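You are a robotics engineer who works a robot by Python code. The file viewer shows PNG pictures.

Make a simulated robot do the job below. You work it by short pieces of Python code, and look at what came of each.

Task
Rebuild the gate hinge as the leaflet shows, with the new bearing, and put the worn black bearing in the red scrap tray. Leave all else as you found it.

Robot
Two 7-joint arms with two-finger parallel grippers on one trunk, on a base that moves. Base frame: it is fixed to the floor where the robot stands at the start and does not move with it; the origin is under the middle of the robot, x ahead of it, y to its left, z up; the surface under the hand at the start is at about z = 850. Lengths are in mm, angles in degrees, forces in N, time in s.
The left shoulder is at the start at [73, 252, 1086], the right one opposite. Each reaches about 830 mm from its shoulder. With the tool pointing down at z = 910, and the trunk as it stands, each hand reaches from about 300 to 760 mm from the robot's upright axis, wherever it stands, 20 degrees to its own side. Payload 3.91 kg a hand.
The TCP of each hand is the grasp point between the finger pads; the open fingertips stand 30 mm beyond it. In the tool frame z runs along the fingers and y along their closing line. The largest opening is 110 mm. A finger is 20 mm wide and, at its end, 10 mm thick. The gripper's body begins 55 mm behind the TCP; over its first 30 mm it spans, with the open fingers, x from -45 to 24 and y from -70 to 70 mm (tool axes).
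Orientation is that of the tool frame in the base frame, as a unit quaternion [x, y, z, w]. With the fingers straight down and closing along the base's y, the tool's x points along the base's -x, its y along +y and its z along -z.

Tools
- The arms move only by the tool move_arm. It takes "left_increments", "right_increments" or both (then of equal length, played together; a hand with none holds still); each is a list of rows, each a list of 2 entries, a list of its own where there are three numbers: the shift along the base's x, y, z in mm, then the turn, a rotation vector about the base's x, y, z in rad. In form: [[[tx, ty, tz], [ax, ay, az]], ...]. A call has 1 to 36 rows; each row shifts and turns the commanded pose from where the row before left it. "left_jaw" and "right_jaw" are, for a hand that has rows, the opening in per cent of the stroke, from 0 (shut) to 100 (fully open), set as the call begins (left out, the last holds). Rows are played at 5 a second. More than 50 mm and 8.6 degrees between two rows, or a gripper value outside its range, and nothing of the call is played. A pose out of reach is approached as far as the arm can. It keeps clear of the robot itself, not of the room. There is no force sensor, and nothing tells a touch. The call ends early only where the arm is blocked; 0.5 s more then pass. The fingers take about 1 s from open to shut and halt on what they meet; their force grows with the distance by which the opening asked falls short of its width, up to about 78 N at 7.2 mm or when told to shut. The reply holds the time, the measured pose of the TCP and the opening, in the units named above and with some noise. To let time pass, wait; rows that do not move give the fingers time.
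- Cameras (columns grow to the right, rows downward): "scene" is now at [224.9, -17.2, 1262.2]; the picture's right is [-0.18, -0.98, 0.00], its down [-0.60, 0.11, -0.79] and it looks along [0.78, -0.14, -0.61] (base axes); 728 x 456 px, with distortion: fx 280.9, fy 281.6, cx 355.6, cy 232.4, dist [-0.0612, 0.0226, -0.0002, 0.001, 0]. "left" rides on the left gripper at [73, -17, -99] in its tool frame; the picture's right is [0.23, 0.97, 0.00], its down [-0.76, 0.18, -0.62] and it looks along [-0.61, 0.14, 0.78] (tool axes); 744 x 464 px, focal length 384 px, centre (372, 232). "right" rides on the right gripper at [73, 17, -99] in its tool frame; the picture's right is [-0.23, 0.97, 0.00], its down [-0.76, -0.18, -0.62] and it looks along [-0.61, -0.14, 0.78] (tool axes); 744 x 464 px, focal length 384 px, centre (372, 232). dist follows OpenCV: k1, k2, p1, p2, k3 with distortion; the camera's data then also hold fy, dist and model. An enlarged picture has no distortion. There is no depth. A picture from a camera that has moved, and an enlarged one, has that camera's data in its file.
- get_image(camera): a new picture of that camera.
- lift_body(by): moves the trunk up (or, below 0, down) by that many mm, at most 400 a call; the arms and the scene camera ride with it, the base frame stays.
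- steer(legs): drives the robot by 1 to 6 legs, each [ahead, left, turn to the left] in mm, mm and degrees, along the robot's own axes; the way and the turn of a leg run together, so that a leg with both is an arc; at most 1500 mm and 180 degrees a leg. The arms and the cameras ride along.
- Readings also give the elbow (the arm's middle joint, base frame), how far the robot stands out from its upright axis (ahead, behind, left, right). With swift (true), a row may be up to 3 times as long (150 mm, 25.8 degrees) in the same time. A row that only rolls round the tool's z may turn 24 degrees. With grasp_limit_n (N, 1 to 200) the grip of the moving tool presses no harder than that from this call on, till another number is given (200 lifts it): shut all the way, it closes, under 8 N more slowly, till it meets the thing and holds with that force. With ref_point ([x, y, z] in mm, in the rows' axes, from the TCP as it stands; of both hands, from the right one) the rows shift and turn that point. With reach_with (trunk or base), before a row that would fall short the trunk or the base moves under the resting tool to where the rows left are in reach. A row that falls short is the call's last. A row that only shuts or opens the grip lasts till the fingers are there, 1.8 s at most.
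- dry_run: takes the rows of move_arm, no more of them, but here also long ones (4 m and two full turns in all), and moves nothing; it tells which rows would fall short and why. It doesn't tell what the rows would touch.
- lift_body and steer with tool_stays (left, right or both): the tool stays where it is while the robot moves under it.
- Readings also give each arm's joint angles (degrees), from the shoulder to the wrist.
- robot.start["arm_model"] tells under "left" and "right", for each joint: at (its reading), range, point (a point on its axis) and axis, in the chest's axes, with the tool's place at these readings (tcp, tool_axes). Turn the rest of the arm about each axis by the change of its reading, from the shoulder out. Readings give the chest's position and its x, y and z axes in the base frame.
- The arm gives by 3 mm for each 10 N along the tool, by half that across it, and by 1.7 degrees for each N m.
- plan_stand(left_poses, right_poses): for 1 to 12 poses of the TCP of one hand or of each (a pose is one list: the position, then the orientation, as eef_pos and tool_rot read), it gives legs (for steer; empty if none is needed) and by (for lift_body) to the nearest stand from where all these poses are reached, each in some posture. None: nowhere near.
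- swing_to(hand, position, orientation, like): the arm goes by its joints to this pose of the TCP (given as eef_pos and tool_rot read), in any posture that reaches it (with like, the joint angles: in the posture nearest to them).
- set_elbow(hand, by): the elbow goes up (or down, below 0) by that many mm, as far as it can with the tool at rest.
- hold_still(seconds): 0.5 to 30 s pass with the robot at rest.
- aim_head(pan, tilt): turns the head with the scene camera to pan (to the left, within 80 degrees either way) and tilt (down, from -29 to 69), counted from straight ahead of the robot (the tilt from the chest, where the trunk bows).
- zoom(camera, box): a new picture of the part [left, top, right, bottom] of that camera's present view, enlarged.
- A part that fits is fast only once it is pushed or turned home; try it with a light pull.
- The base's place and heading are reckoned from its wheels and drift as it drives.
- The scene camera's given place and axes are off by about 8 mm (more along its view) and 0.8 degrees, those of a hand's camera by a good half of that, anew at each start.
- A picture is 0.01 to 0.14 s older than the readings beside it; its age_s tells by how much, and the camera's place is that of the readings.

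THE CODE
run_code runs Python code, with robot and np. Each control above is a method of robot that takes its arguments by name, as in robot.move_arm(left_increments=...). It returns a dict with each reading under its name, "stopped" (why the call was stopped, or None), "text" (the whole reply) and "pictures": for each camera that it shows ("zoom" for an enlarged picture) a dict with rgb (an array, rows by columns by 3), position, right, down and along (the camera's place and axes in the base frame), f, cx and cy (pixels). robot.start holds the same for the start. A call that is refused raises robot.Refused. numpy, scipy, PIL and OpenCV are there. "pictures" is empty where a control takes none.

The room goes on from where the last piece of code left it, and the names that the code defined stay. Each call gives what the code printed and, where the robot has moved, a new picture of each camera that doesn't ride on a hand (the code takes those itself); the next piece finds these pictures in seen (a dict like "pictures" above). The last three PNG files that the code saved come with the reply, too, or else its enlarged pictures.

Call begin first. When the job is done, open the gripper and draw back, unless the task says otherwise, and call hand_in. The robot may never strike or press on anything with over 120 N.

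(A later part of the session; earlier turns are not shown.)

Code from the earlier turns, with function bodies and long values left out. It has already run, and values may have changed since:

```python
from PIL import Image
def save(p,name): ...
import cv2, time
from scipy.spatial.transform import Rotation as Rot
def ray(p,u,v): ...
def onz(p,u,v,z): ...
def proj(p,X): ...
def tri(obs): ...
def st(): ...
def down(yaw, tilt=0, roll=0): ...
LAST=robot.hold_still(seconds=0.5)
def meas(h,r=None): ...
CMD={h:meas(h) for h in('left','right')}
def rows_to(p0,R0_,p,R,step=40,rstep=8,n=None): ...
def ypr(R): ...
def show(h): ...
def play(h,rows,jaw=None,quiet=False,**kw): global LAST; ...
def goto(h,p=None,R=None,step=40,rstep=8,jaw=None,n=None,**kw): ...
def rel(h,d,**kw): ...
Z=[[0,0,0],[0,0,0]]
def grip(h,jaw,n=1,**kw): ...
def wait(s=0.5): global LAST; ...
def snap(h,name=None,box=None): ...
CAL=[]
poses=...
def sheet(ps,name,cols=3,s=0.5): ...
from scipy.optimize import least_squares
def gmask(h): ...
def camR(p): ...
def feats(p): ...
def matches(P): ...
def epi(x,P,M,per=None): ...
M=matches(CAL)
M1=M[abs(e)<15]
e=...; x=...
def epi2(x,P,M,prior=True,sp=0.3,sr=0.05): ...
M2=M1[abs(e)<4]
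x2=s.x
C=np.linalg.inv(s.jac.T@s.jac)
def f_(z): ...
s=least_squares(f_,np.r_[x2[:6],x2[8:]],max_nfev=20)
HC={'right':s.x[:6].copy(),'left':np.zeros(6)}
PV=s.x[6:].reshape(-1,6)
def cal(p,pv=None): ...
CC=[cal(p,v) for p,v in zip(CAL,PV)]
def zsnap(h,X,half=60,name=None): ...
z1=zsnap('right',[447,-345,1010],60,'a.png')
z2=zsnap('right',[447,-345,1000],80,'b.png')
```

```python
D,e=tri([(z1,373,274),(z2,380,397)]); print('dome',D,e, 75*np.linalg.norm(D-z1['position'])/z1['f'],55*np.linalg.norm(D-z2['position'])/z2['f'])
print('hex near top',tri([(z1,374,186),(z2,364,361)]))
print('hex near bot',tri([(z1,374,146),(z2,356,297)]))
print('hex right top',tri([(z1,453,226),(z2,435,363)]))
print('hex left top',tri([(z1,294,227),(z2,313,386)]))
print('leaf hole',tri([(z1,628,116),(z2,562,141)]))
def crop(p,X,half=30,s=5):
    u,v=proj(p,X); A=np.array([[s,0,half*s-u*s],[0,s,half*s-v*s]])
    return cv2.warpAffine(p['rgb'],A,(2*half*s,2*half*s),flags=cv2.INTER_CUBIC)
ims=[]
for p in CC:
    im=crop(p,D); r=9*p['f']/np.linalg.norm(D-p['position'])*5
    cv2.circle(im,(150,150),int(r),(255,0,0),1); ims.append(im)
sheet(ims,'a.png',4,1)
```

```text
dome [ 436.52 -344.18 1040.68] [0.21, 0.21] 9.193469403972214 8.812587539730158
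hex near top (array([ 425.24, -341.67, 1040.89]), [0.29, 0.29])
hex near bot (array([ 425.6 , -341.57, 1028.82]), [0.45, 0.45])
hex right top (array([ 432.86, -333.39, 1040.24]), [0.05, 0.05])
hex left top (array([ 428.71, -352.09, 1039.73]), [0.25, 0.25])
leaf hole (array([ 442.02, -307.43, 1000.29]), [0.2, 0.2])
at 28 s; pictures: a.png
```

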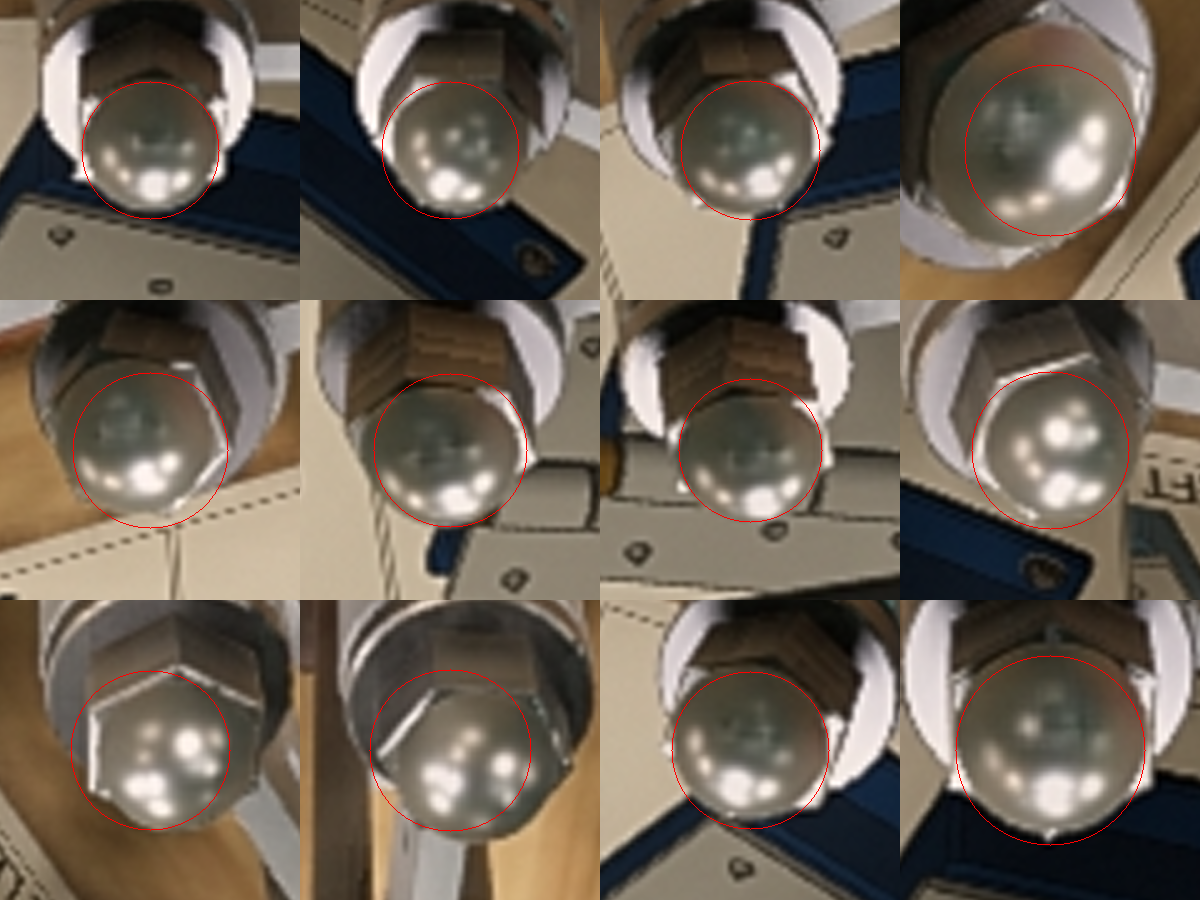

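```python
cs=[(150,148),(149,146),(145,147),(130,135),(140,139),(147,148),(149,152),(153,144),(169,150),(165,152),(150,144),(150,143)]
obs=[(p,*(proj(p,D)+(np.array(c)-150)/5)) for p,c in zip(CC,cs)]
D2,e=tri(obs); print(D2,e)
def circ(c,r,z,n=48,a0=0):
    a=np.radians(a0)+np.linspace(0,2*np.pi,n+1); return np.c_[c[0]+r*np.cos(a),c[1]+r*np.sin(a),np.full(n+1,z)]
def overlay(p,curves,name=None,s=1,col=(255,0,0)):
    im=cv2.resize(p['rgb'],None,fx=s,fy=s,interpolation=cv2.INTER_CUBIC).copy()
    for c in curves:
        uv=(np.atleast_2d(proj(p,np.array(c,float)))+0.5)*s-0.5
        if len(uv)==1: cv2.drawMarker(im,tuple(np.round(uv[0]).astype(int).tolist()),col,cv2.MARKER_CROSS,10,1)
        else: cv2.polylines(im,[np.round(uv*16).astype(np.int32)],False,col,1,cv2.LINE_AA,4)
    if name: Image.fromarray(im).save(name)
    return im
ax=D2[:2]
cur=[circ(ax,10.97,1040.3,6,167),circ(ax,10.97,1028.5,6,167),circ(ax,15,1028.5),circ(ax,15,1022.5),circ(ax,17,984),circ(ax,17,976)]
overlay(z1,cur,'a.png',1.5);overlay(z2,cur,'b.png',1.5);
```

```text
[ 434.8  -343.95 1042.07] [0.43, 0.73, 0.16, 1.08, 0.4, 0.41, 0.36, 0.39, 0.61, 0.53, 0.17, 0.24]
at 28 s; pictures: a.png, b.png
```

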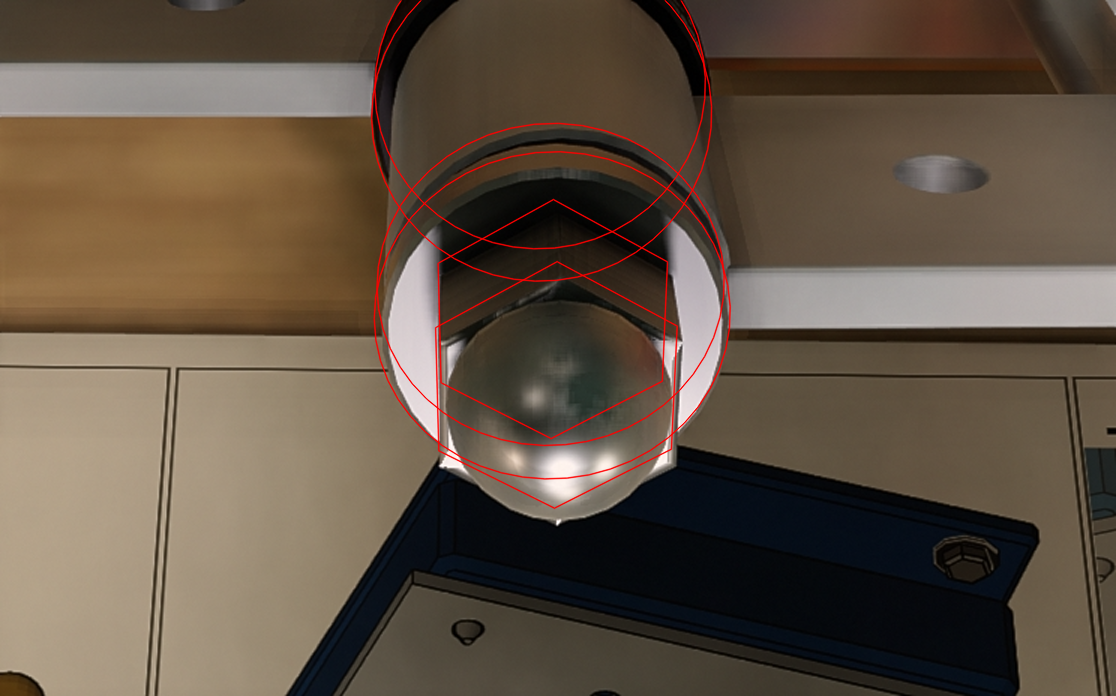

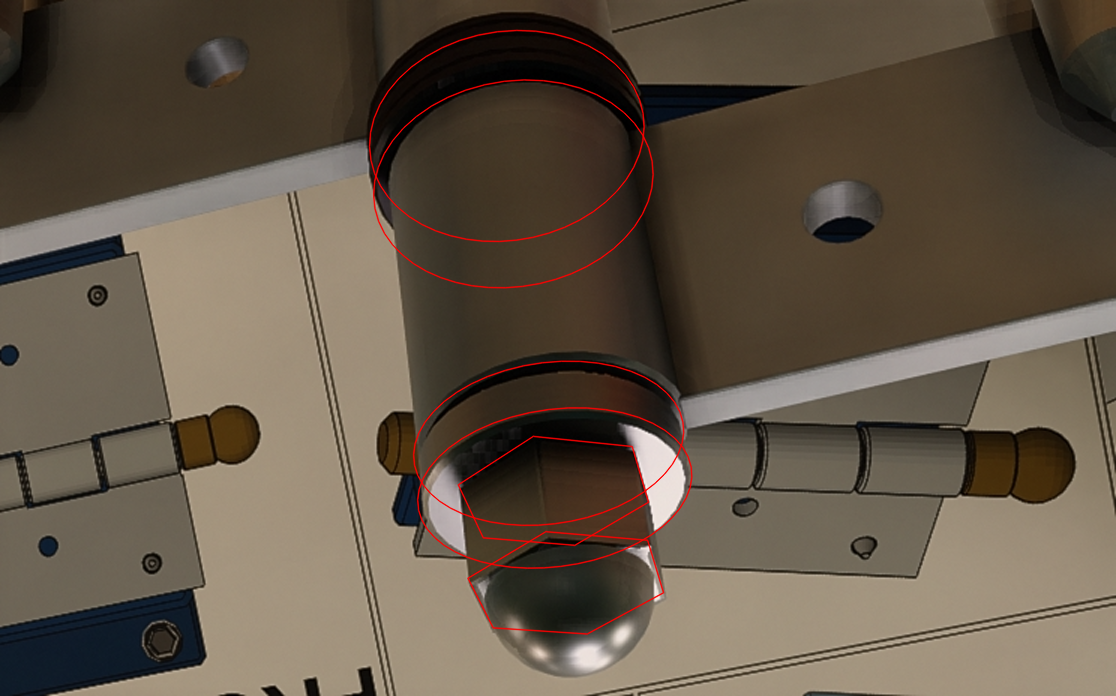

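```python
AX=np.array([435.4,-343.9])
goto('right',[*AX,1100],down(-13)); grip('right',0); wait(0.7); show('right')
p0_=cal(snap('right','a.png'))
grip('right',30); wait(0.7); show('right')
p=cal(snap('right'))
def toolpts(p,pts):
    t,R=p['tcp']; return t+R.apply(np.array(pts,float))
def fingers(p,w):
    out=[]
    for s in(-1,1):
        out.append(toolpts(p,[[-10,s*w/2,0],[-10,s*w/2,30],[10,s*w/2,30],[10,s*w/2,0]]))
        out.append(toolpts(p,[[-10,s*w/2,30],[-10,s*(w/2+10),30],[10,s*(w/2+10),30],[10,s*w/2,30]]))
    return out
z=cal(snap('right',None,[252,100,492,250]))
overlay(z,fingers(z,LAST['right_width']),'b.png',1.5)
snap('scene','c.png',[440,120,580,230]);
```

```text
right t 29.4 pos [ 434.2 -344.6 1100.2] ypr [-12.86  -0.13   0.1 ] w 110.1 | err [-1.2 -0.7  0.2] [0.13 0.1  0.14] | j [12.2, 129.2, 32.9, 107.9, 127.9, -86.8, 47.4]
right t 30.5 pos [ 434.2 -344.2 1100.3] ypr [-12.86  -0.01   0.11] w 0.1 | err [-1.2 -0.3  0.3] [ 0.11 -0.01  0.14] | j [12.2, 129.2, 33.0, 108.0, 127.9, -86.7, 47.4]
right t 31.2 pos [ 434.2 -344.2 1100.3] ypr [-12.86  -0.01   0.11] w 0.1 | err [-1.2 -0.3  0.3] [ 0.11 -0.01  0.14] | j [12.2, 129.2, 33.0, 108.0, 127.9, -86.7, 47.4]
right t 32.0 pos [ 434.2 -344.2 1100.3] ypr [-12.86  -0.01   0.11] w 32.7 | err [-1.2 -0.3  0.3] [ 0.11 -0.01  0.14] | j [12.2, 129.2, 33.0, 108.0, 127.9, -86.7, 47.4]
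right t 32.7 pos [ 434.2 -344.2 1100.3] ypr [-12.86  -0.01   0.11] w 32.7 | err [-1.2 -0.3  0.3] [ 0.11 -0.01  0.14] | j [12.2, 129.2, 33.0, 108.0, 127.9, -86.7, 47.4]
at 33 s; pictures: scene, a.png, b.png, c.png
```

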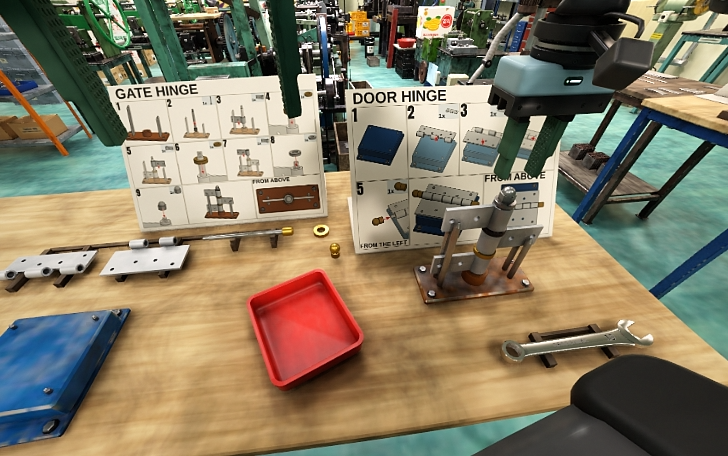

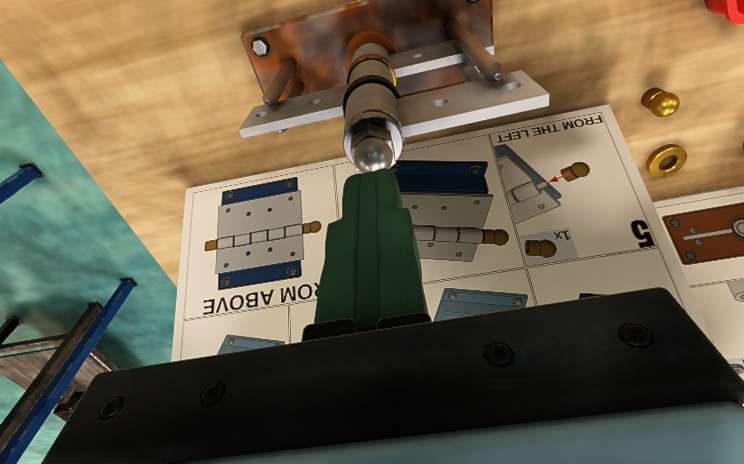

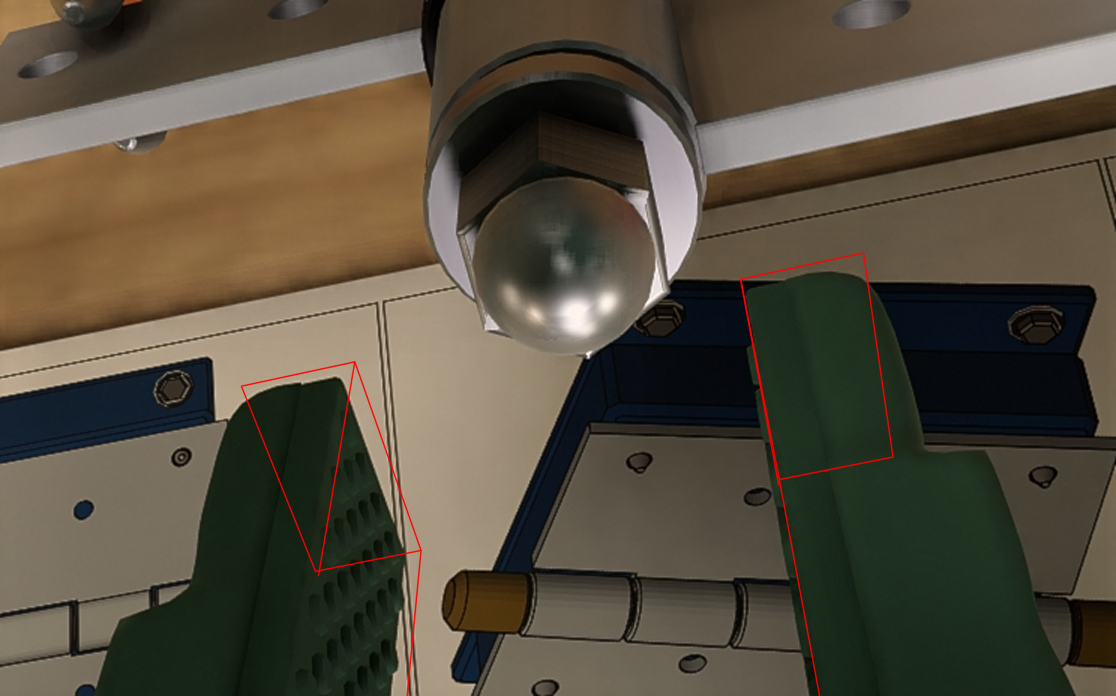

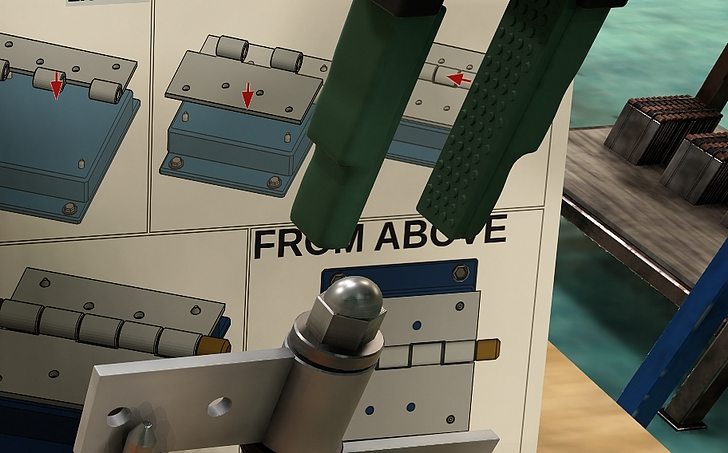

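```python
NOM={'right':(np.array([73,17,-99.]),None)}
def fine(h):
    # tool pose from the camera's data (more decimals)
    return meas(h)
def servo(h,p,R,it=3,tol=0.25,quiet=False,axes=(1,1,1)):
    p=np.array(p,float)
    for i in range(it):
        m,Mr=meas(h); e=(p-m)*np.array(axes); er=(R*Mr.inv()).as_rotvec()
        if np.abs(e).max()<tol and np.degrees(np.abs(er).max())<0.2: break
        if np.degrees(np.abs(er).max())<0.2: er=er*0
        play(h,[[e.tolist(),er.tolist()],Z],quiet=True)
    if not quiet: show(h)
def go(h,p,R,**kw):
    if goto(h,p,R,quiet=True,**kw):
        wait(); servo(h,p,R); return True
    return False
go('right',[*AX,1085],down(-13))
go('right',[*AX,1061.5],down(-13),step=8)
z=cal(snap('right',None,[292,110,452,210])); overlay(z,fingers(z,LAST['right_width']),'a.png',1.5)
snap('scene','c.png',[460,150,560,220]);
```

```text
right t 33.8 pos [ 435.4 -344.  1084.8] ypr [-12.86  -0.01   0.11] w 32.7 | err [ 0.  -0.1 -0.2] [ 0.11 -0.01  0.14] | j [11.2, 128.6, 32.2, 109.5, 126.6, -84.7, 48.1]
right t 36.8 pos [ 435.4 -343.6 1062.5] ypr [-12.86  -0.01   0.11] w 32.7 | err [-0.5 -0.3  0.9] [ 0.11 -0.01  0.14] | j [9.9, 127.7, 30.9, 111.7, 124.5, -81.8, 49.1]
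at 37 s; pictures: scene, a.png, c.png
```

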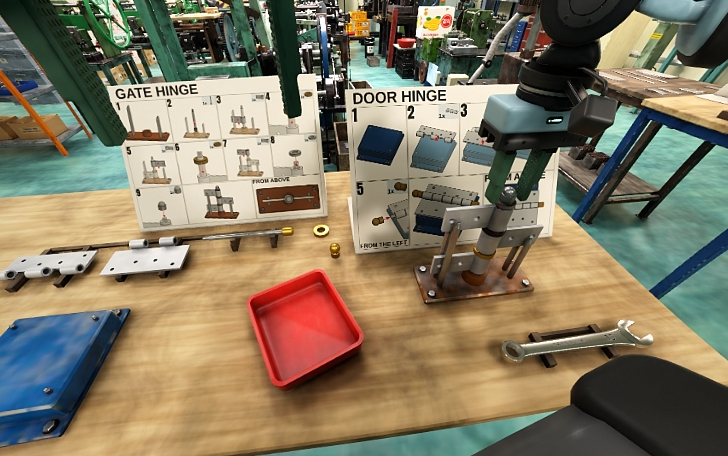

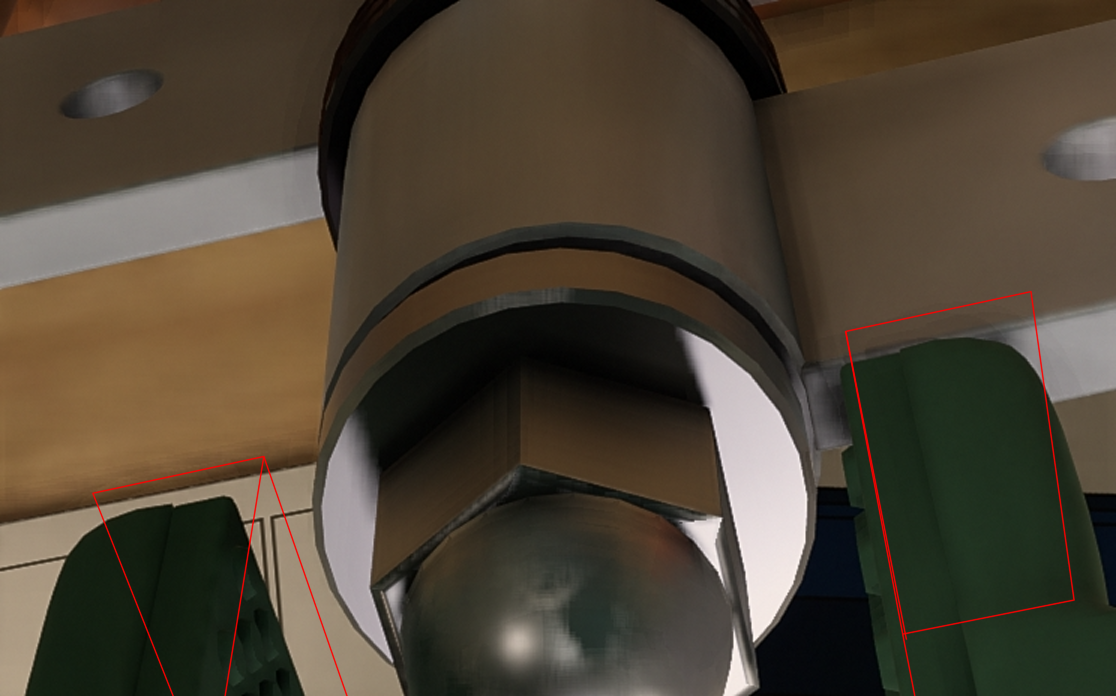

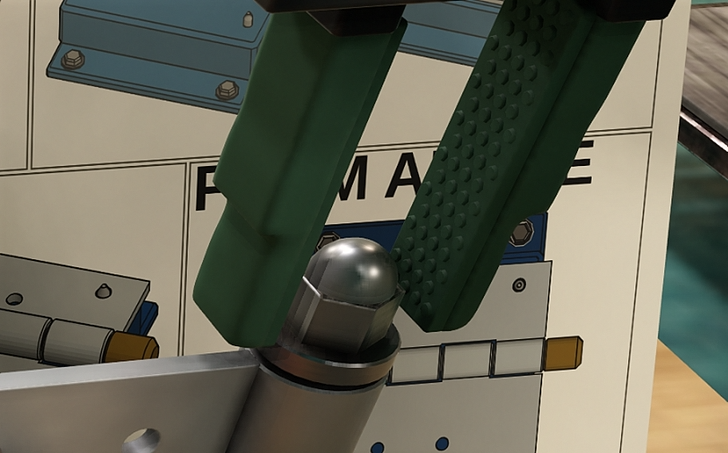

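```python
goto('right',[*AX,1060.5],down(-13)); wait(); show('right')
grip('right',0,grasp_limit_n=60); wait(); show('right')
zb=cal(snap('right','a.png',[292,130,452,230]))
for yaw in(-10,-7,-3):
    goto('right',[*AX,1060.5],down(yaw),rstep=3,quiet=True); wait(); show('right')
z=cal(snap('right','b.png',[292,130,452,230]))
```

```text
right t 37.2 pos [ 435.8 -343.7 1060.3] ypr [-12.86  -0.01   0.11] w 32.7 | err [ 0.4  0.2 -0.2] [ 0.11 -0.01  0.14] | j [9.8, 127.7, 30.9, 111.8, 124.4, -81.7, 49.2]
right t 37.7 pos [ 435.8 -343.8 1060.2] ypr [-12.86  -0.01   0.11] w 32.7 | err [ 0.4  0.1 -0.3] [ 0.11 -0.01  0.14] | j [9.8, 127.7, 30.9, 111.8, 124.4, -81.7, 49.2]
right t 38.7 pos [ 435.6 -343.7 1060.4] ypr [-12.86  -0.11  -0.01] w 17.9 | err [ 0.2  0.2 -0.1] [0.01 0.11 0.14] | j [9.9, 127.7, 30.9, 111.9, 124.4, -81.7, 49.2]
right t 39.2 pos [ 435.6 -343.7 1060.4] ypr [-12.86  -0.11  -0.01] w 17.9 | err [ 0.2  0.2 -0.1] [0.01 0.11 0.14] | j [9.9, 127.7, 30.9, 111.9, 124.4, -81.7, 49.2]
right t 40.2 pos [ 435.5 -343.8 1060.4] ypr [-10.33  -0.12   0.1 ] w 17.9 | err [ 0.1  0.1 -0.1] [ 0.12  0.1  -0.33] | j [9.7, 127.3, 31.3, 111.9, 124.1, -81.9, 46.8]
right t 41.2 pos [ 435.3 -343.9 1059.7] ypr [-7.34  0.1   0.24] w 17.9 | err [-0.1  0.  -0.8] [ 0.22 -0.13 -0.34] | j [9.5, 126.8, 31.7, 112.1, 123.8, -82.2, 44.1]
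right t 42.3 pos [ 436.1 -343.5 1061.2] ypr [-3.21  0.11  0.12] w 17.9 | err [0.7 0.4 0.7] [ 0.11 -0.12 -0.21] | j [9.0, 126.7, 32.5, 112.0, 123.6, -82.6, 40.2]
at 42 s; pictures: scene, a.png, b.png
```

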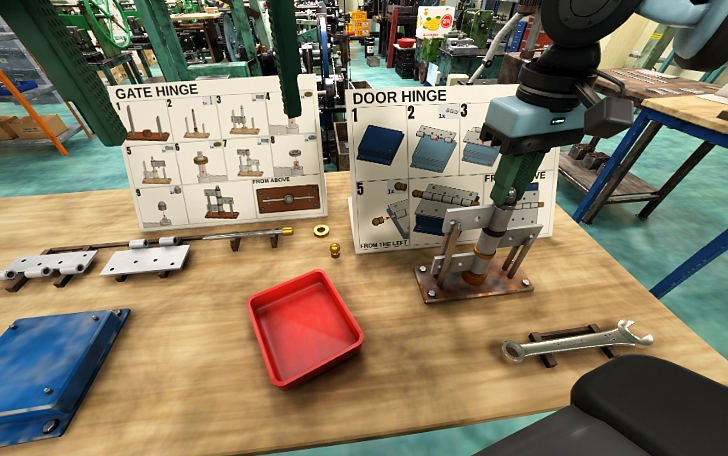

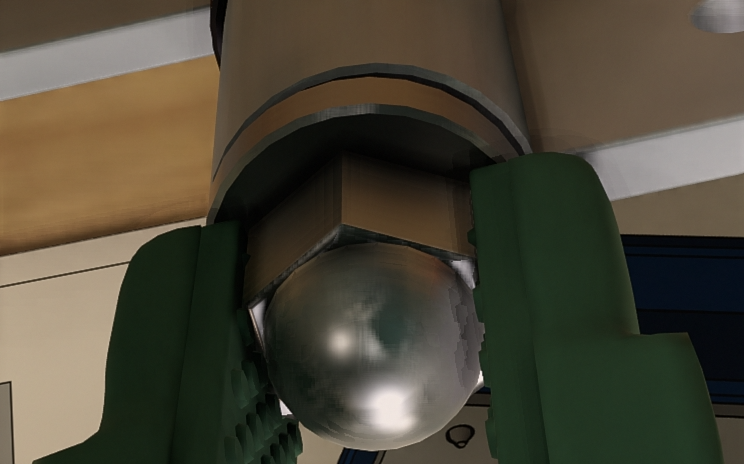

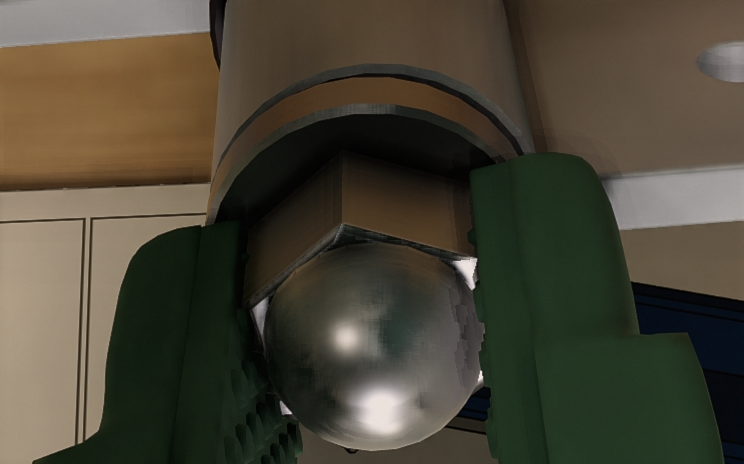

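```python
ims=[]
for yaw in(1,5,9,13,17,22,27):
    goto('right',[*AX,1060.5],down(yaw),rstep=3,quiet=True); wait(); show('right')
    lag=yaw-ypr(meas('right')[1])[0]
    ims.append(snap('right',None,[292,130,452,230]))
    if lag>1.5 or LAST['right_width']>18.5: break
sheet(ims,'a.png',3,0.6)
```

```text
right t 43.5 pos [ 436.  -343.6 1061.2] ypr [1.15 0.12 0.23] w 17.9 | err [0.6 0.3 0.7] [ 0.23 -0.11  0.15] | j [8.6, 126.2, 33.1, 112.0, 123.3, -83.0, 36.3]
right t 44.6 pos [ 436.  -343.4 1061.2] ypr [4.93 0.24 0.22] w 17.9 | err [0.6 0.5 0.7] [ 0.24 -0.22 -0.07] | j [8.2, 125.9, 33.7, 112.0, 123.0, -83.3, 32.5]
right t 45.8 pos [ 435.8 -343.5 1061.2] ypr [8.72 0.13 0.22] w 17.9 | err [0.4 0.4 0.7] [ 0.24 -0.1  -0.28] | j [7.9, 125.5, 34.3, 112.0, 122.7, -83.7, 29.0]
right t 46.9 pos [ 435.7 -343.6 1061.2] ypr [12.86  0.27  0.32] w 17.9 | err [0.3 0.3 0.7] [ 0.37 -0.19 -0.14] | j [7.5, 125.1, 34.9, 112.0, 122.5, -84.0, 25.0]
right t 48.0 pos [ 435.9 -343.  1061.2] ypr [16.79  0.15  0.21] w 17.9 | err [0.5 0.9 0.7] [ 0.24 -0.08 -0.2 ] | j [7.1, 125.0, 35.5, 112.0, 122.2, -84.3, 21.5]
right t 49.1 pos [ 435.6 -343.2 1061.3] ypr [21.79  0.18  0.32] w 17.9 | err [0.2 0.7 0.8] [ 0.36 -0.05 -0.21] | j [6.7, 124.4, 36.3, 112.1, 121.9, -84.7, 16.7]
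right t 50.5 pos [ 435.9 -343.  1061.3] ypr [27.29  0.05  0.22] w 17.9 | err [0.5 0.9 0.8] [0.22 0.05 0.29] | j [6.1, 124.2, 37.0, 111.9, 121.7, -85.2, 11.5]
at 50 s; pictures: scene, a.png
```

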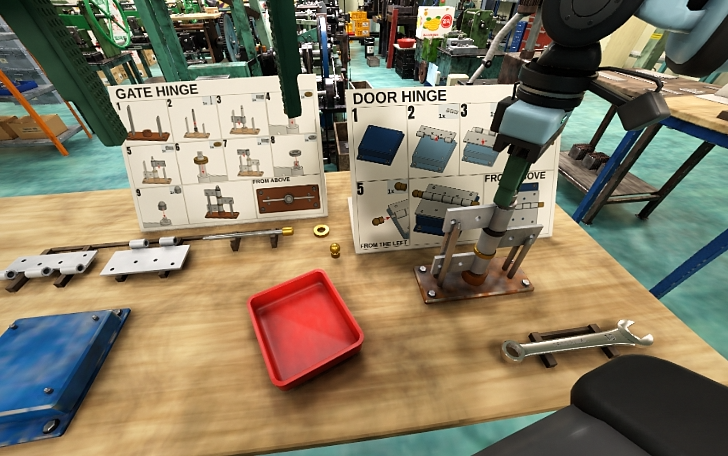

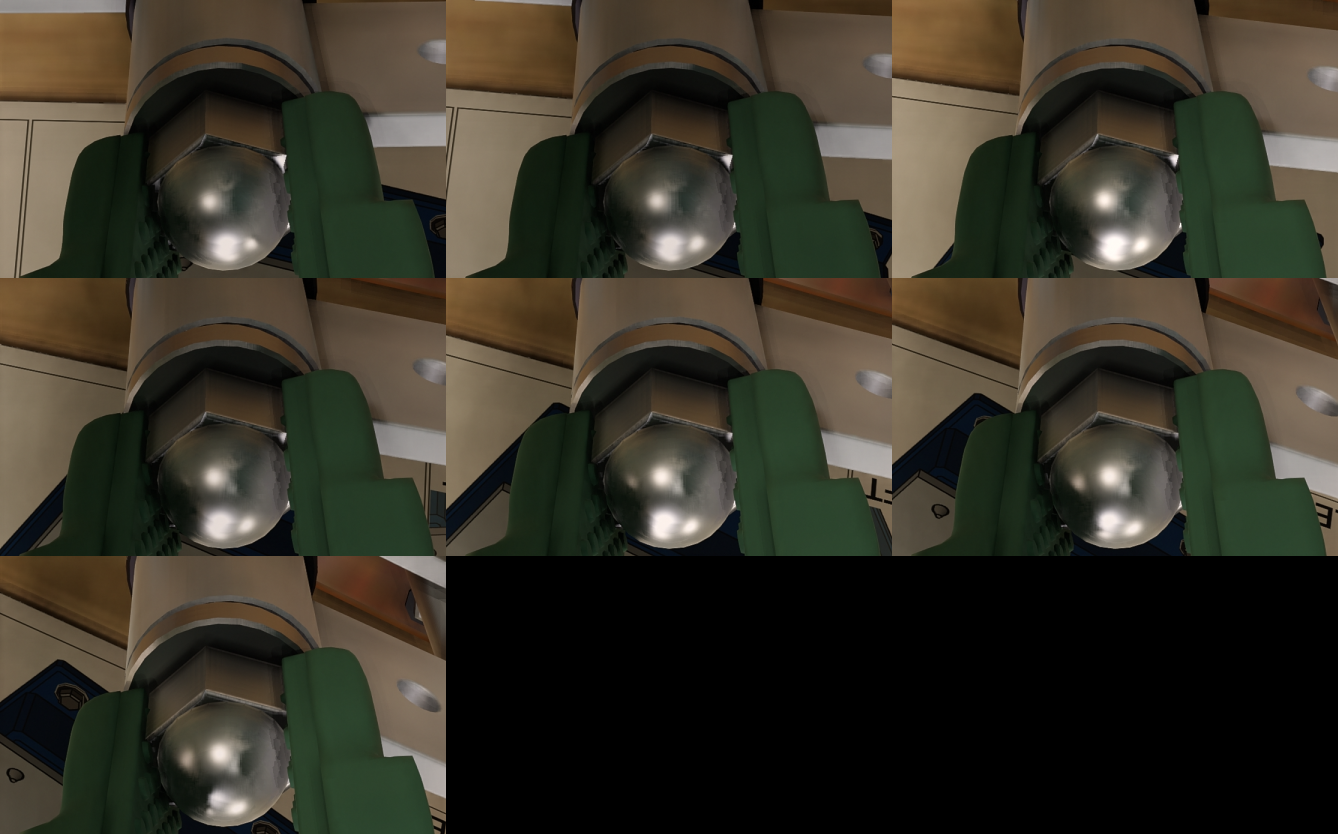

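```python
cp=[([380,-345,1150],down(0)),([380,-345,1150],down(30)),([380,-345,1150],down(-30))]+poses
for p,(c,C),v in zip(CAL,cp,PV):
    m,Mr=p['tcp']
    print((np.array(c)+C.apply([73,17,-99])-p['position']),v[:3])
ims=[]
for yaw in(47,77,107,137,167):
    zc=1060.5+(yaw+13)/360*1.75
    goto('right',[*AX,zc],down(yaw),rstep=7.5,quiet=True); wait(); show('right')
    lag=yaw-ypr(meas('right')[1])[0]
    ims.append(snap('right',None,[292,130,452,230]))
    if abs(lag)>1.5 or LAST['right_width']>18.5: break
sheet(ims,'a.png',3,0.6)
snap('scene','c.png',[460,150,560,220]);
```

```text
[-0.7 -1.2  1.8] [ 0.04 -0.27  0.22]
[1.28 0.52 1.2 ] [ 1.22 -0.15 -0.17]
[-0.42 -0.18  0.6 ] [-0.12 -0.21 -0.02]
[ 0.12 -0.18  0.2 ] [ 0.19 -0.24 -0.3 ]
[-0.57  1.03  1.12] [-0.21  0.52  0.43]
[ 0.13 -0.85 -0.17] [ 0.06 -0.39 -0.57]
[-1.12 -0.14 -0.1 ] [-0.29  0.18 -0.25]
[-0.55  0.99  1.23] [-0.23 -0.21  0.57]
[1.48 0.38 1.  ] [-0.44  0.69 -0.03]
[-0.27  0.1   2.7 ] [ 0.04 -0.36  0.67]
[0.2  1.07 1.42] [0.33 0.32 0.22]
[-1.1  1.3 -0.1] [-0.57  0.11 -0.75]
right t 51.9 pos [ 435.7 -343.7 1061.4] ypr [47.03  0.53  0.64] w 17.9 | err [0.3  0.2  0.61] [0.83 0.11 0.03] | j [4.3, 122.7, 39.8, 111.8, 120.7, -86.8, -7.8]
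right t 53.7 pos [ 434.8 -343.5 1062. ] ypr [77.34  0.38  0.29] w 17.9 | err [-0.6   0.4   1.06] [0.43 0.2  0.34] | j [1.8, 121.3, 43.5, 112.0, 119.3, -88.7, -36.7]
right t 55.3 pos [ 434.5 -343.5 1062.2] ypr [107.25   0.34   0.11] w 17.9 | err [-0.9   0.4   1.12] [0.3  0.21 0.25] | j [-1.6, 119.7, 48.3, 112.0, 117.8, -91.1, -65.2]
right t 56.9 pos [ 434.4 -343.8 1062.4] ypr [137.18   0.4   -0.09] w 17.9 | err [-1.    0.1   1.17] [0.34 0.24 0.18] | j [-3.8, 118.9, 51.1, 111.9, 116.9, -92.5, -94.6]
right t 58.6 pos [ 433.7 -343.  1061.8] ypr [167.03   0.14  -0.21] w 17.9 | err [-1.7   0.9   0.42] [0.24 0.09 0.03] | j [-5.7, 118.0, 53.7, 111.9, 116.2, -93.7, -123.9]
at 59 s; pictures: scene, a.png, c.png
```

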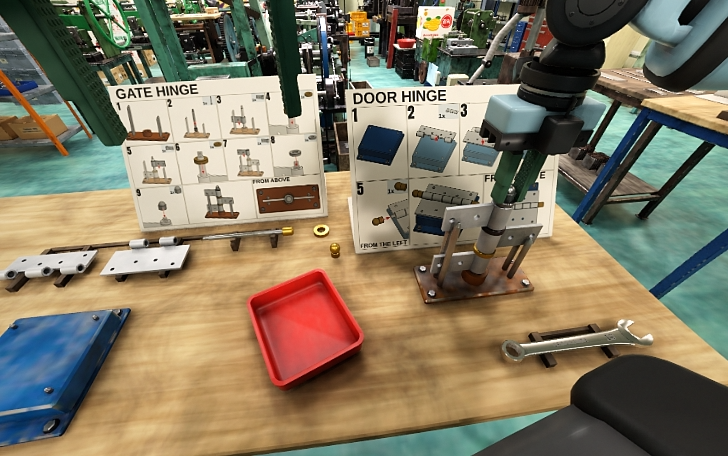

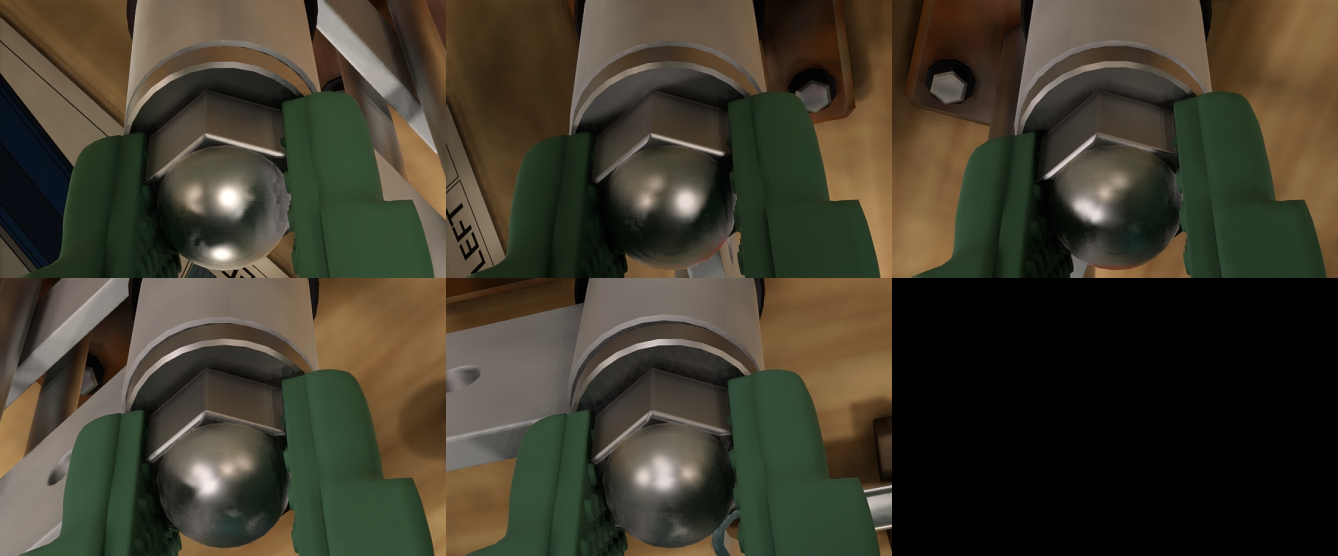

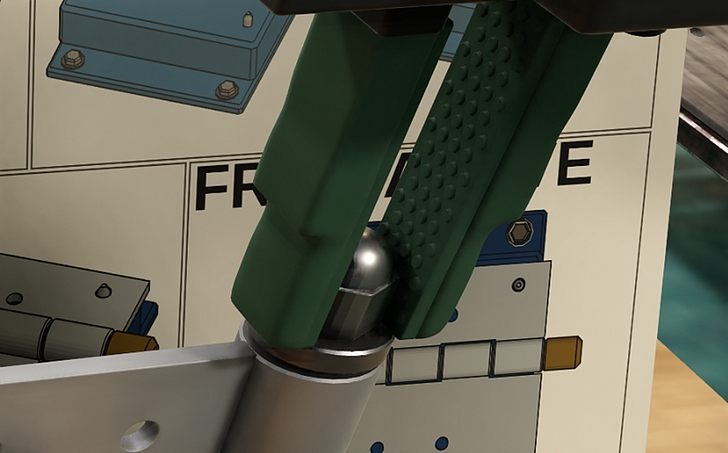

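```python
TURN=180
AX=np.array([434.8,-343.7])
grip('right',32); 
goto('right',[*AX,1063],down(167)); 
for yaw in(47,-73): goto('right',[*AX,1063],down(yaw),rstep=8.5)
p0,R0_=CMD['left']
for tgt in (([460,-120,1070],down(-100,45)),([420,-120,1070],down(-90,45)),([380,-130,1080],down(-75,45))):
    print(robot.dry_run(left_increments=rows_to(p0,R0_,*tgt))['text'])
```

```text
right t 59.2 pos [ 434.2 -344.7 1060.5] ypr [167.03   0.1    0.13] w 34.8 | err [-1.2  -0.8  -0.88] [-0.1   0.13  0.03] | j [-5.7, 118.1, 53.6, 112.1, 115.7, -93.5, -123.8]
right t 59.9 pos [ 435.6 -344.6 1062.2] ypr [167.03   0.1    0.13] w 34.8 | err [ 0.8 -0.9 -0.8] [-0.1   0.13  0.03] | j [-5.6, 118.2, 53.6, 112.0, 115.8, -93.6, -123.9]
right t 63.3 pos [ 433.5 -344.2 1062. ] ypr [46.77  0.06 -0.15] w 34.8 | err [-1.3 -0.5 -1. ] [-0.06 -0.15 -0.23] | j [4.3, 122.9, 40.2, 112.0, 120.2, -87.3, -6.9]
right t 66.7 pos [ 433.4 -343.9 1061.7] ypr [-72.75   0.09   0.07] w 34.8 | err [-1.4 -0.2 -1.3] [-0.07 -0.09  0.25] | j [14.0, 132.4, 24.0, 112.0, 128.5, -77.4, 105.8]
every row is in reach
every row is in reach
every row is in reach
at 67 s; pictures: scene
```

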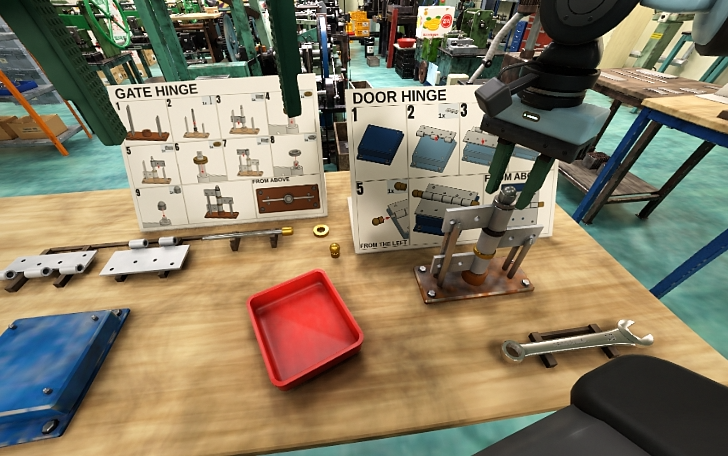

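```python
goto('left',[460,-120,1070],down(-100,45)); wait(); show('left'); show('right'); print(LAST['chest position'],LAST['left_elbow'])
snap('left','a.png'); 
zl=zsnap('left',[*AX,1030],40,'b.png')
```

```text
left t 70.0 pos [ 462.1 -121.4 1069.7] ypr [-99.96  45.18  -0.34] w 109.9 | err [ 2.1 -1.4 -0.3] [-0.14  0.26 -0.2 ] | j [115.4, 8.9, -62.7, 90.9, 99.9, -73.7, -19.2]
left t 70.5 pos [ 462.3 -121.5 1069.6] ypr [-99.8   45.25  -0.31] w 109.9 | err [ 2.3 -1.5 -0.4] [-0.21  0.26 -0.02] | j [115.4, 8.9, -62.8, 90.9, 99.8, -73.7, -19.0]
right t 70.5 pos [ 435.2 -343.  1062.3] ypr [-72.75  -0.     0.  ] w 34.8 | err [ 0.4  0.7 -0.7] [0.   0.   0.25] | j [13.8, 132.4, 23.9, 112.0, 128.5, -77.2, 105.7]
[54.9, 0.1, 1096.6] [405.1, 278.3, 1070.7]
at 70 s; pictures: scene, a.png, b.png
```

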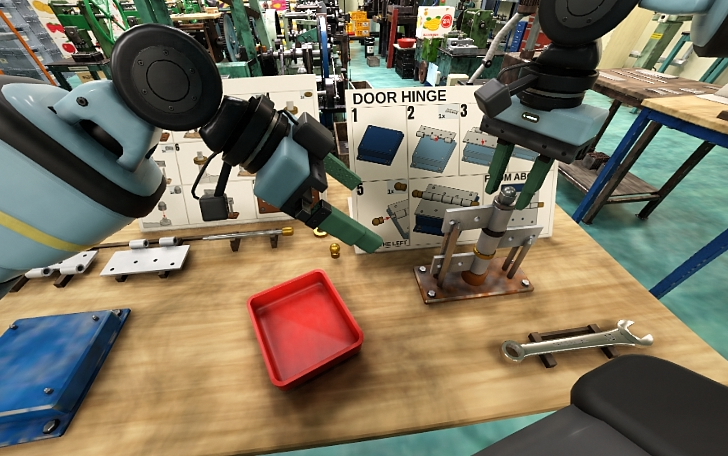

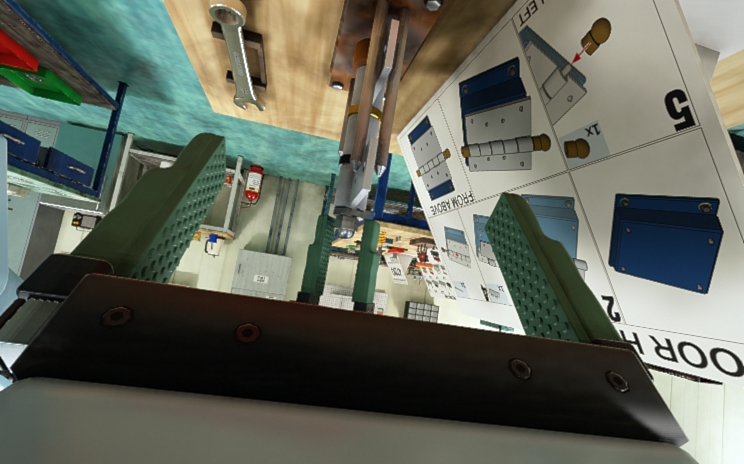

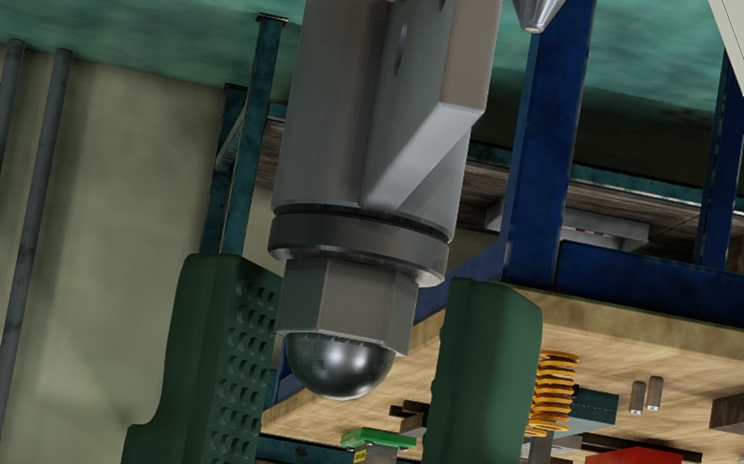

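```python
def upright(p,X,halfw=35,halfh=35,s=8,grid=False):
    # picture on the vertical plane through X that faces the camera
    X=np.array(X,float); d=X-p['position']; d[2]=0; d/=np.linalg.norm(d); rt=np.array([d[1],-d[0],0])
    W,H=int(2*halfw*s),int(2*halfh*s)
    a,b=np.meshgrid((np.arange(W)-W/2)/s,(H/2-np.arange(H))/s)
    P=X+a[...,None]*rt+b[...,None]*np.array([0,0,1.])
    uv=proj(p,P.reshape(-1,3)).reshape(H,W,2).astype(np.float32)
    im=cv2.remap(p['rgb'],uv[...,0],uv[...,1],cv2.INTER_CUBIC)
    for k in range(int(X[2]-halfh)//5*5,int(X[2]+halfh)+1,5):
        y=int(H/2-(k-X[2])*s); cv2.line(im,(0,y),(12,y),(255,255,0),1)
        if k%10==0: cv2.putText(im,str(k),(14,y+4),0,0.4,(255,255,0),1)
    for k in range(-30,31,5):
        x=int(W/2+k*s); cv2.line(im,(x,0),(x,20 if k==0 else 8),(255,255,0),1); cv2.line(im,(x,H),(x,H-(20 if k==0 else 8)),(255,255,0),1)
    return im
LOFF=np.zeros(3)
def side(z=1035,hw=28,hh=28,s=8,half=40):
    X=np.array([*AX,z])
    p=cal(snap('left')); p['position']=p['position']+LOFF
    u,v=proj(p,X); hw_=half*744/464
    q=cal(snap('left',None,[int(u-hw_),int(v-half),int(u+hw_),int(v+half)])); q['position']=q['position']+LOFF
    return upright(q,X,hw,hh,s)
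def turn(h,y0,y1,z0,z1,rstep=8,xy=None,**kw):
    xy=AX if xy is None else xy
    n=int(np.ceil(abs(y1-y0)/rstep)); rows=[]; p0,R0_=CMD[h]
    for k in range(1,n+1):
        p=np.array([*xy,z0+(z1-z0)*k/n]); R=down(y0+(y1-y0)*k/n)
        rows+=rows_to(p0,R0_,p,R,n=1); p0,R0_=p,R
    return play(h,rows,**kw)
PITCH=1.75
def zn(): return 1060.8+PITCH*TURN/360
ims=[side()]
goto('right',[*AX,zn()],down(-73)); grip('right',0,grasp_limit_n=40); wait(); show('right'); ims.append(side())
z0=zn(); TURN+=240
turn('right',-73,167,z0,zn()); wait(); show('right'); ims.append(side())
sheet(ims,'a.png',3,1)
```

```text
right t 70.8 pos [ 435.  -343.1 1061.5] ypr [-72.75   0.09   0.07] w 34.8 | err [ 0.2   0.6  -0.17] [-0.07 -0.09  0.25] | j [13.8, 132.4, 23.9, 112.1, 128.4, -77.1, 105.8]
right t 72.1 pos [ 433.8 -343.1 1061.4] ypr [-72.75   0.09   0.07] w 18.3 | err [-1.    0.6  -0.27] [-0.07 -0.09  0.25] | j [13.8, 132.4, 23.9, 112.2, 128.3, -77.1, 105.9]
right t 72.6 pos [ 433.7 -343.1 1061.3] ypr [-72.75   0.16  -0.02] w 18.3 | err [-1.1   0.6  -0.38] [-0.16 -0.02  0.25] | j [13.8, 132.4, 23.8, 112.2, 128.3, -77.1, 105.9]
right t 79.0 pos [ 432.8 -344.  1062.4] ypr [167.26   0.37  -0.19] w 18.3 | err [-2.   -0.3  -0.44] [0.27 0.32 0.26] | j [-7.2, 117.7, 55.8, 111.8, 115.8, -94.7, -123.8]
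right t 79.5 pos [ 432.9 -344.  1062.4] ypr [167.26   0.37  -0.19] w 18.3 | err [-1.9  -0.3  -0.44] [0.27 0.32 0.26] | j [-7.2, 117.7, 55.8, 111.8, 115.8, -94.7, -123.8]
at 79 s; pictures: scene, a.png
```

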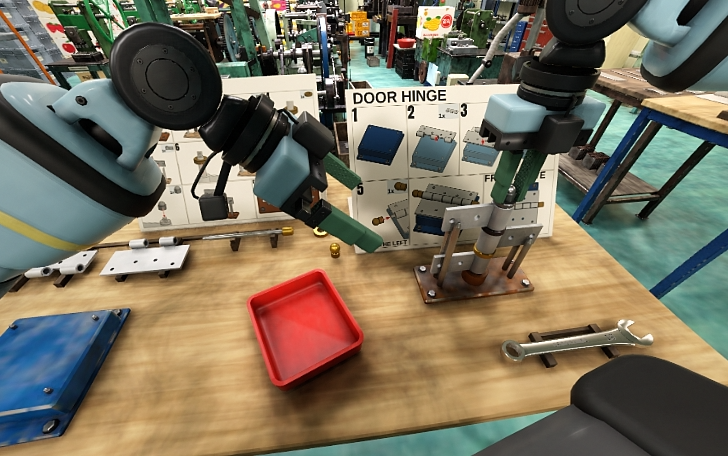

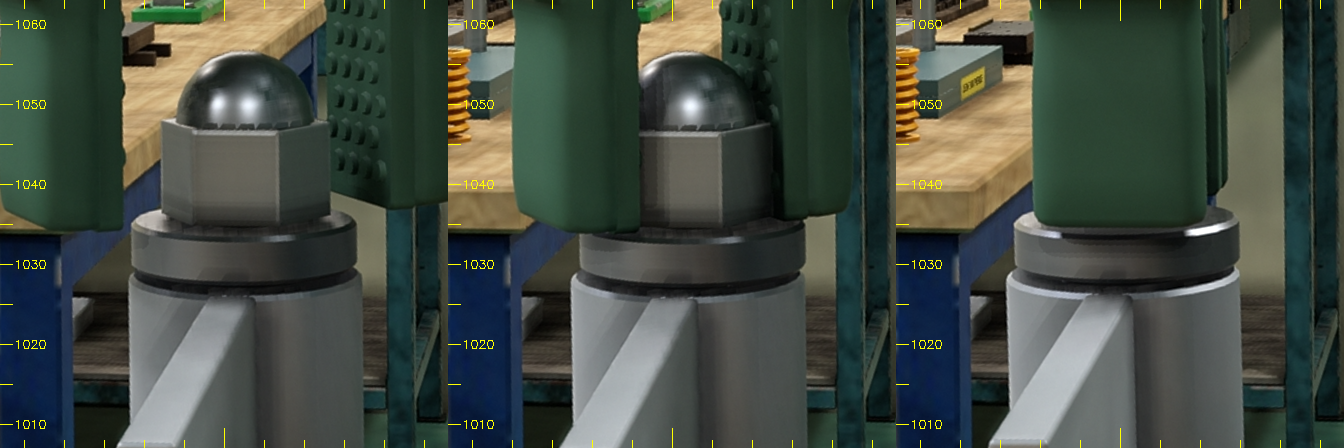

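```python
LOFF=np.array([2.7,-0.3,-5.5])
AX=np.array([434.4,-343.6])
ims=[]
goto('right',[*AX,zn()],down(167),quiet=True)
grip('right',32,quiet=True); turn('right',167,-73,zn()+1,zn()+1,rstep=8.5); wait(); ims.append(side())
sheet(ims,'a.png',1,1.5)
```

```text
right t 86.5 pos [ 433.5 -345.2 1062. ] ypr [-73.01   0.16  -0.02] w 35.2 | err [-0.9  -1.6  -1.84] [-0.16 -0.02 -0.01] | j [13.6, 131.8, 24.4, 112.3, 127.9, -77.5, 106.4]
at 87 s; pictures: scene, a.png
```

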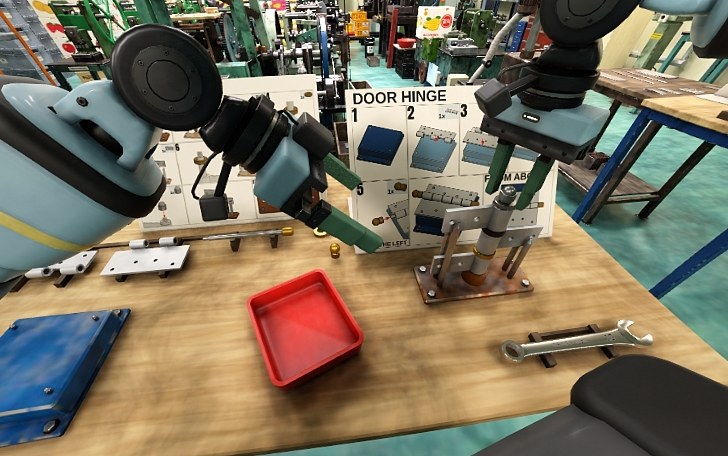

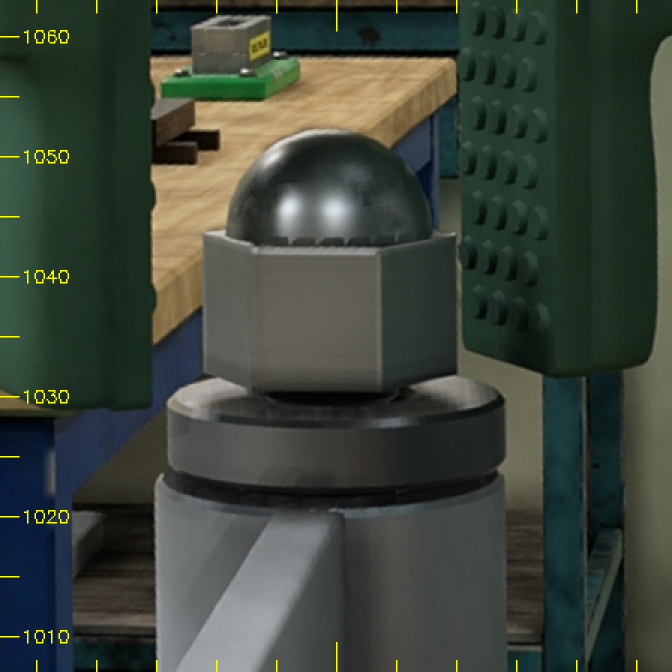

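```python
def zn(): return 1061.2+PITCH*TURN/360
def stroke_off(a=-73,b=107):
    global TURN
    goto('right',[*AX,zn()],down(a),quiet=True); grip('right',0,grasp_limit_n=40,quiet=True); wait(); show('right')
    z0=zn(); TURN+=b-a
    ok=turn('right',a,b,z0,zn(),quiet=True); wait(); show('right')
    return ok
def back(a=-73,b=107):
    grip('right',32,quiet=True); return turn('right',b,a,zn()+1,zn()+1,rstep=8.5,quiet=True)
ims=[]
for k in range(3):
    if k: back()
    ok=stroke_off(); ims.append(side()); print(TURN)
    if not ok: break
sheet(ims,'a.png',3,1)
```

```text
right t 89.3 pos [ 435.9 -344.9 1061.4] ypr [-73.01   0.02   0.16] w 17.7 | err [ 1.5  -1.3  -1.84] [ 0.02 -0.16 -0.01] | j [13.7, 131.8, 24.4, 112.4, 127.8, -77.3, 106.5]
right t 94.8 pos [ 434.3 -342.3 1061.5] ypr [107.41   0.28   0.2 ] w 17.7 | err [-0.1   1.3  -2.62] [0.2  0.28 0.41] | j [-2.9, 119.2, 50.2, 111.9, 117.3, -92.1, -64.9]
600
right t 102.4 pos [ 433.1 -344.4 1062.6] ypr [-73.01   0.16  -0.02] w 18.2 | err [-1.3  -0.8  -1.52] [-0.16 -0.02 -0.01] | j [14.0, 132.2, 24.1, 112.3, 128.2, -77.3, 106.3]
right t 107.9 pos [ 433.6 -343.1 1061.1] ypr [107.25   0.21   0.3 ] w 18.2 | err [-0.8   0.5  -3.89] [0.11 0.34 0.25] | j [-3.0, 119.3, 49.9, 111.9, 117.3, -92.0, -64.9]
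780
right t 115.4 pos [ 433.9 -344.1 1060.5] ypr [-72.75   0.16  -0.02] w 18.3 | err [-0.5  -0.5  -4.49] [-0.16 -0.02  0.25] | j [13.5, 131.5, 25.0, 112.4, 127.5, -78.0, 106.5]
right t 121.0 pos [ 434.2 -343.2 1061.4] ypr [107.57   0.18   0.14] w 18.3 | err [-0.2   0.4  -4.47] [0.14 0.18 0.57] | j [-3.1, 119.2, 50.4, 111.9, 117.2, -92.3, -65.1]
960
at 121 s; pictures: scene, a.png
```

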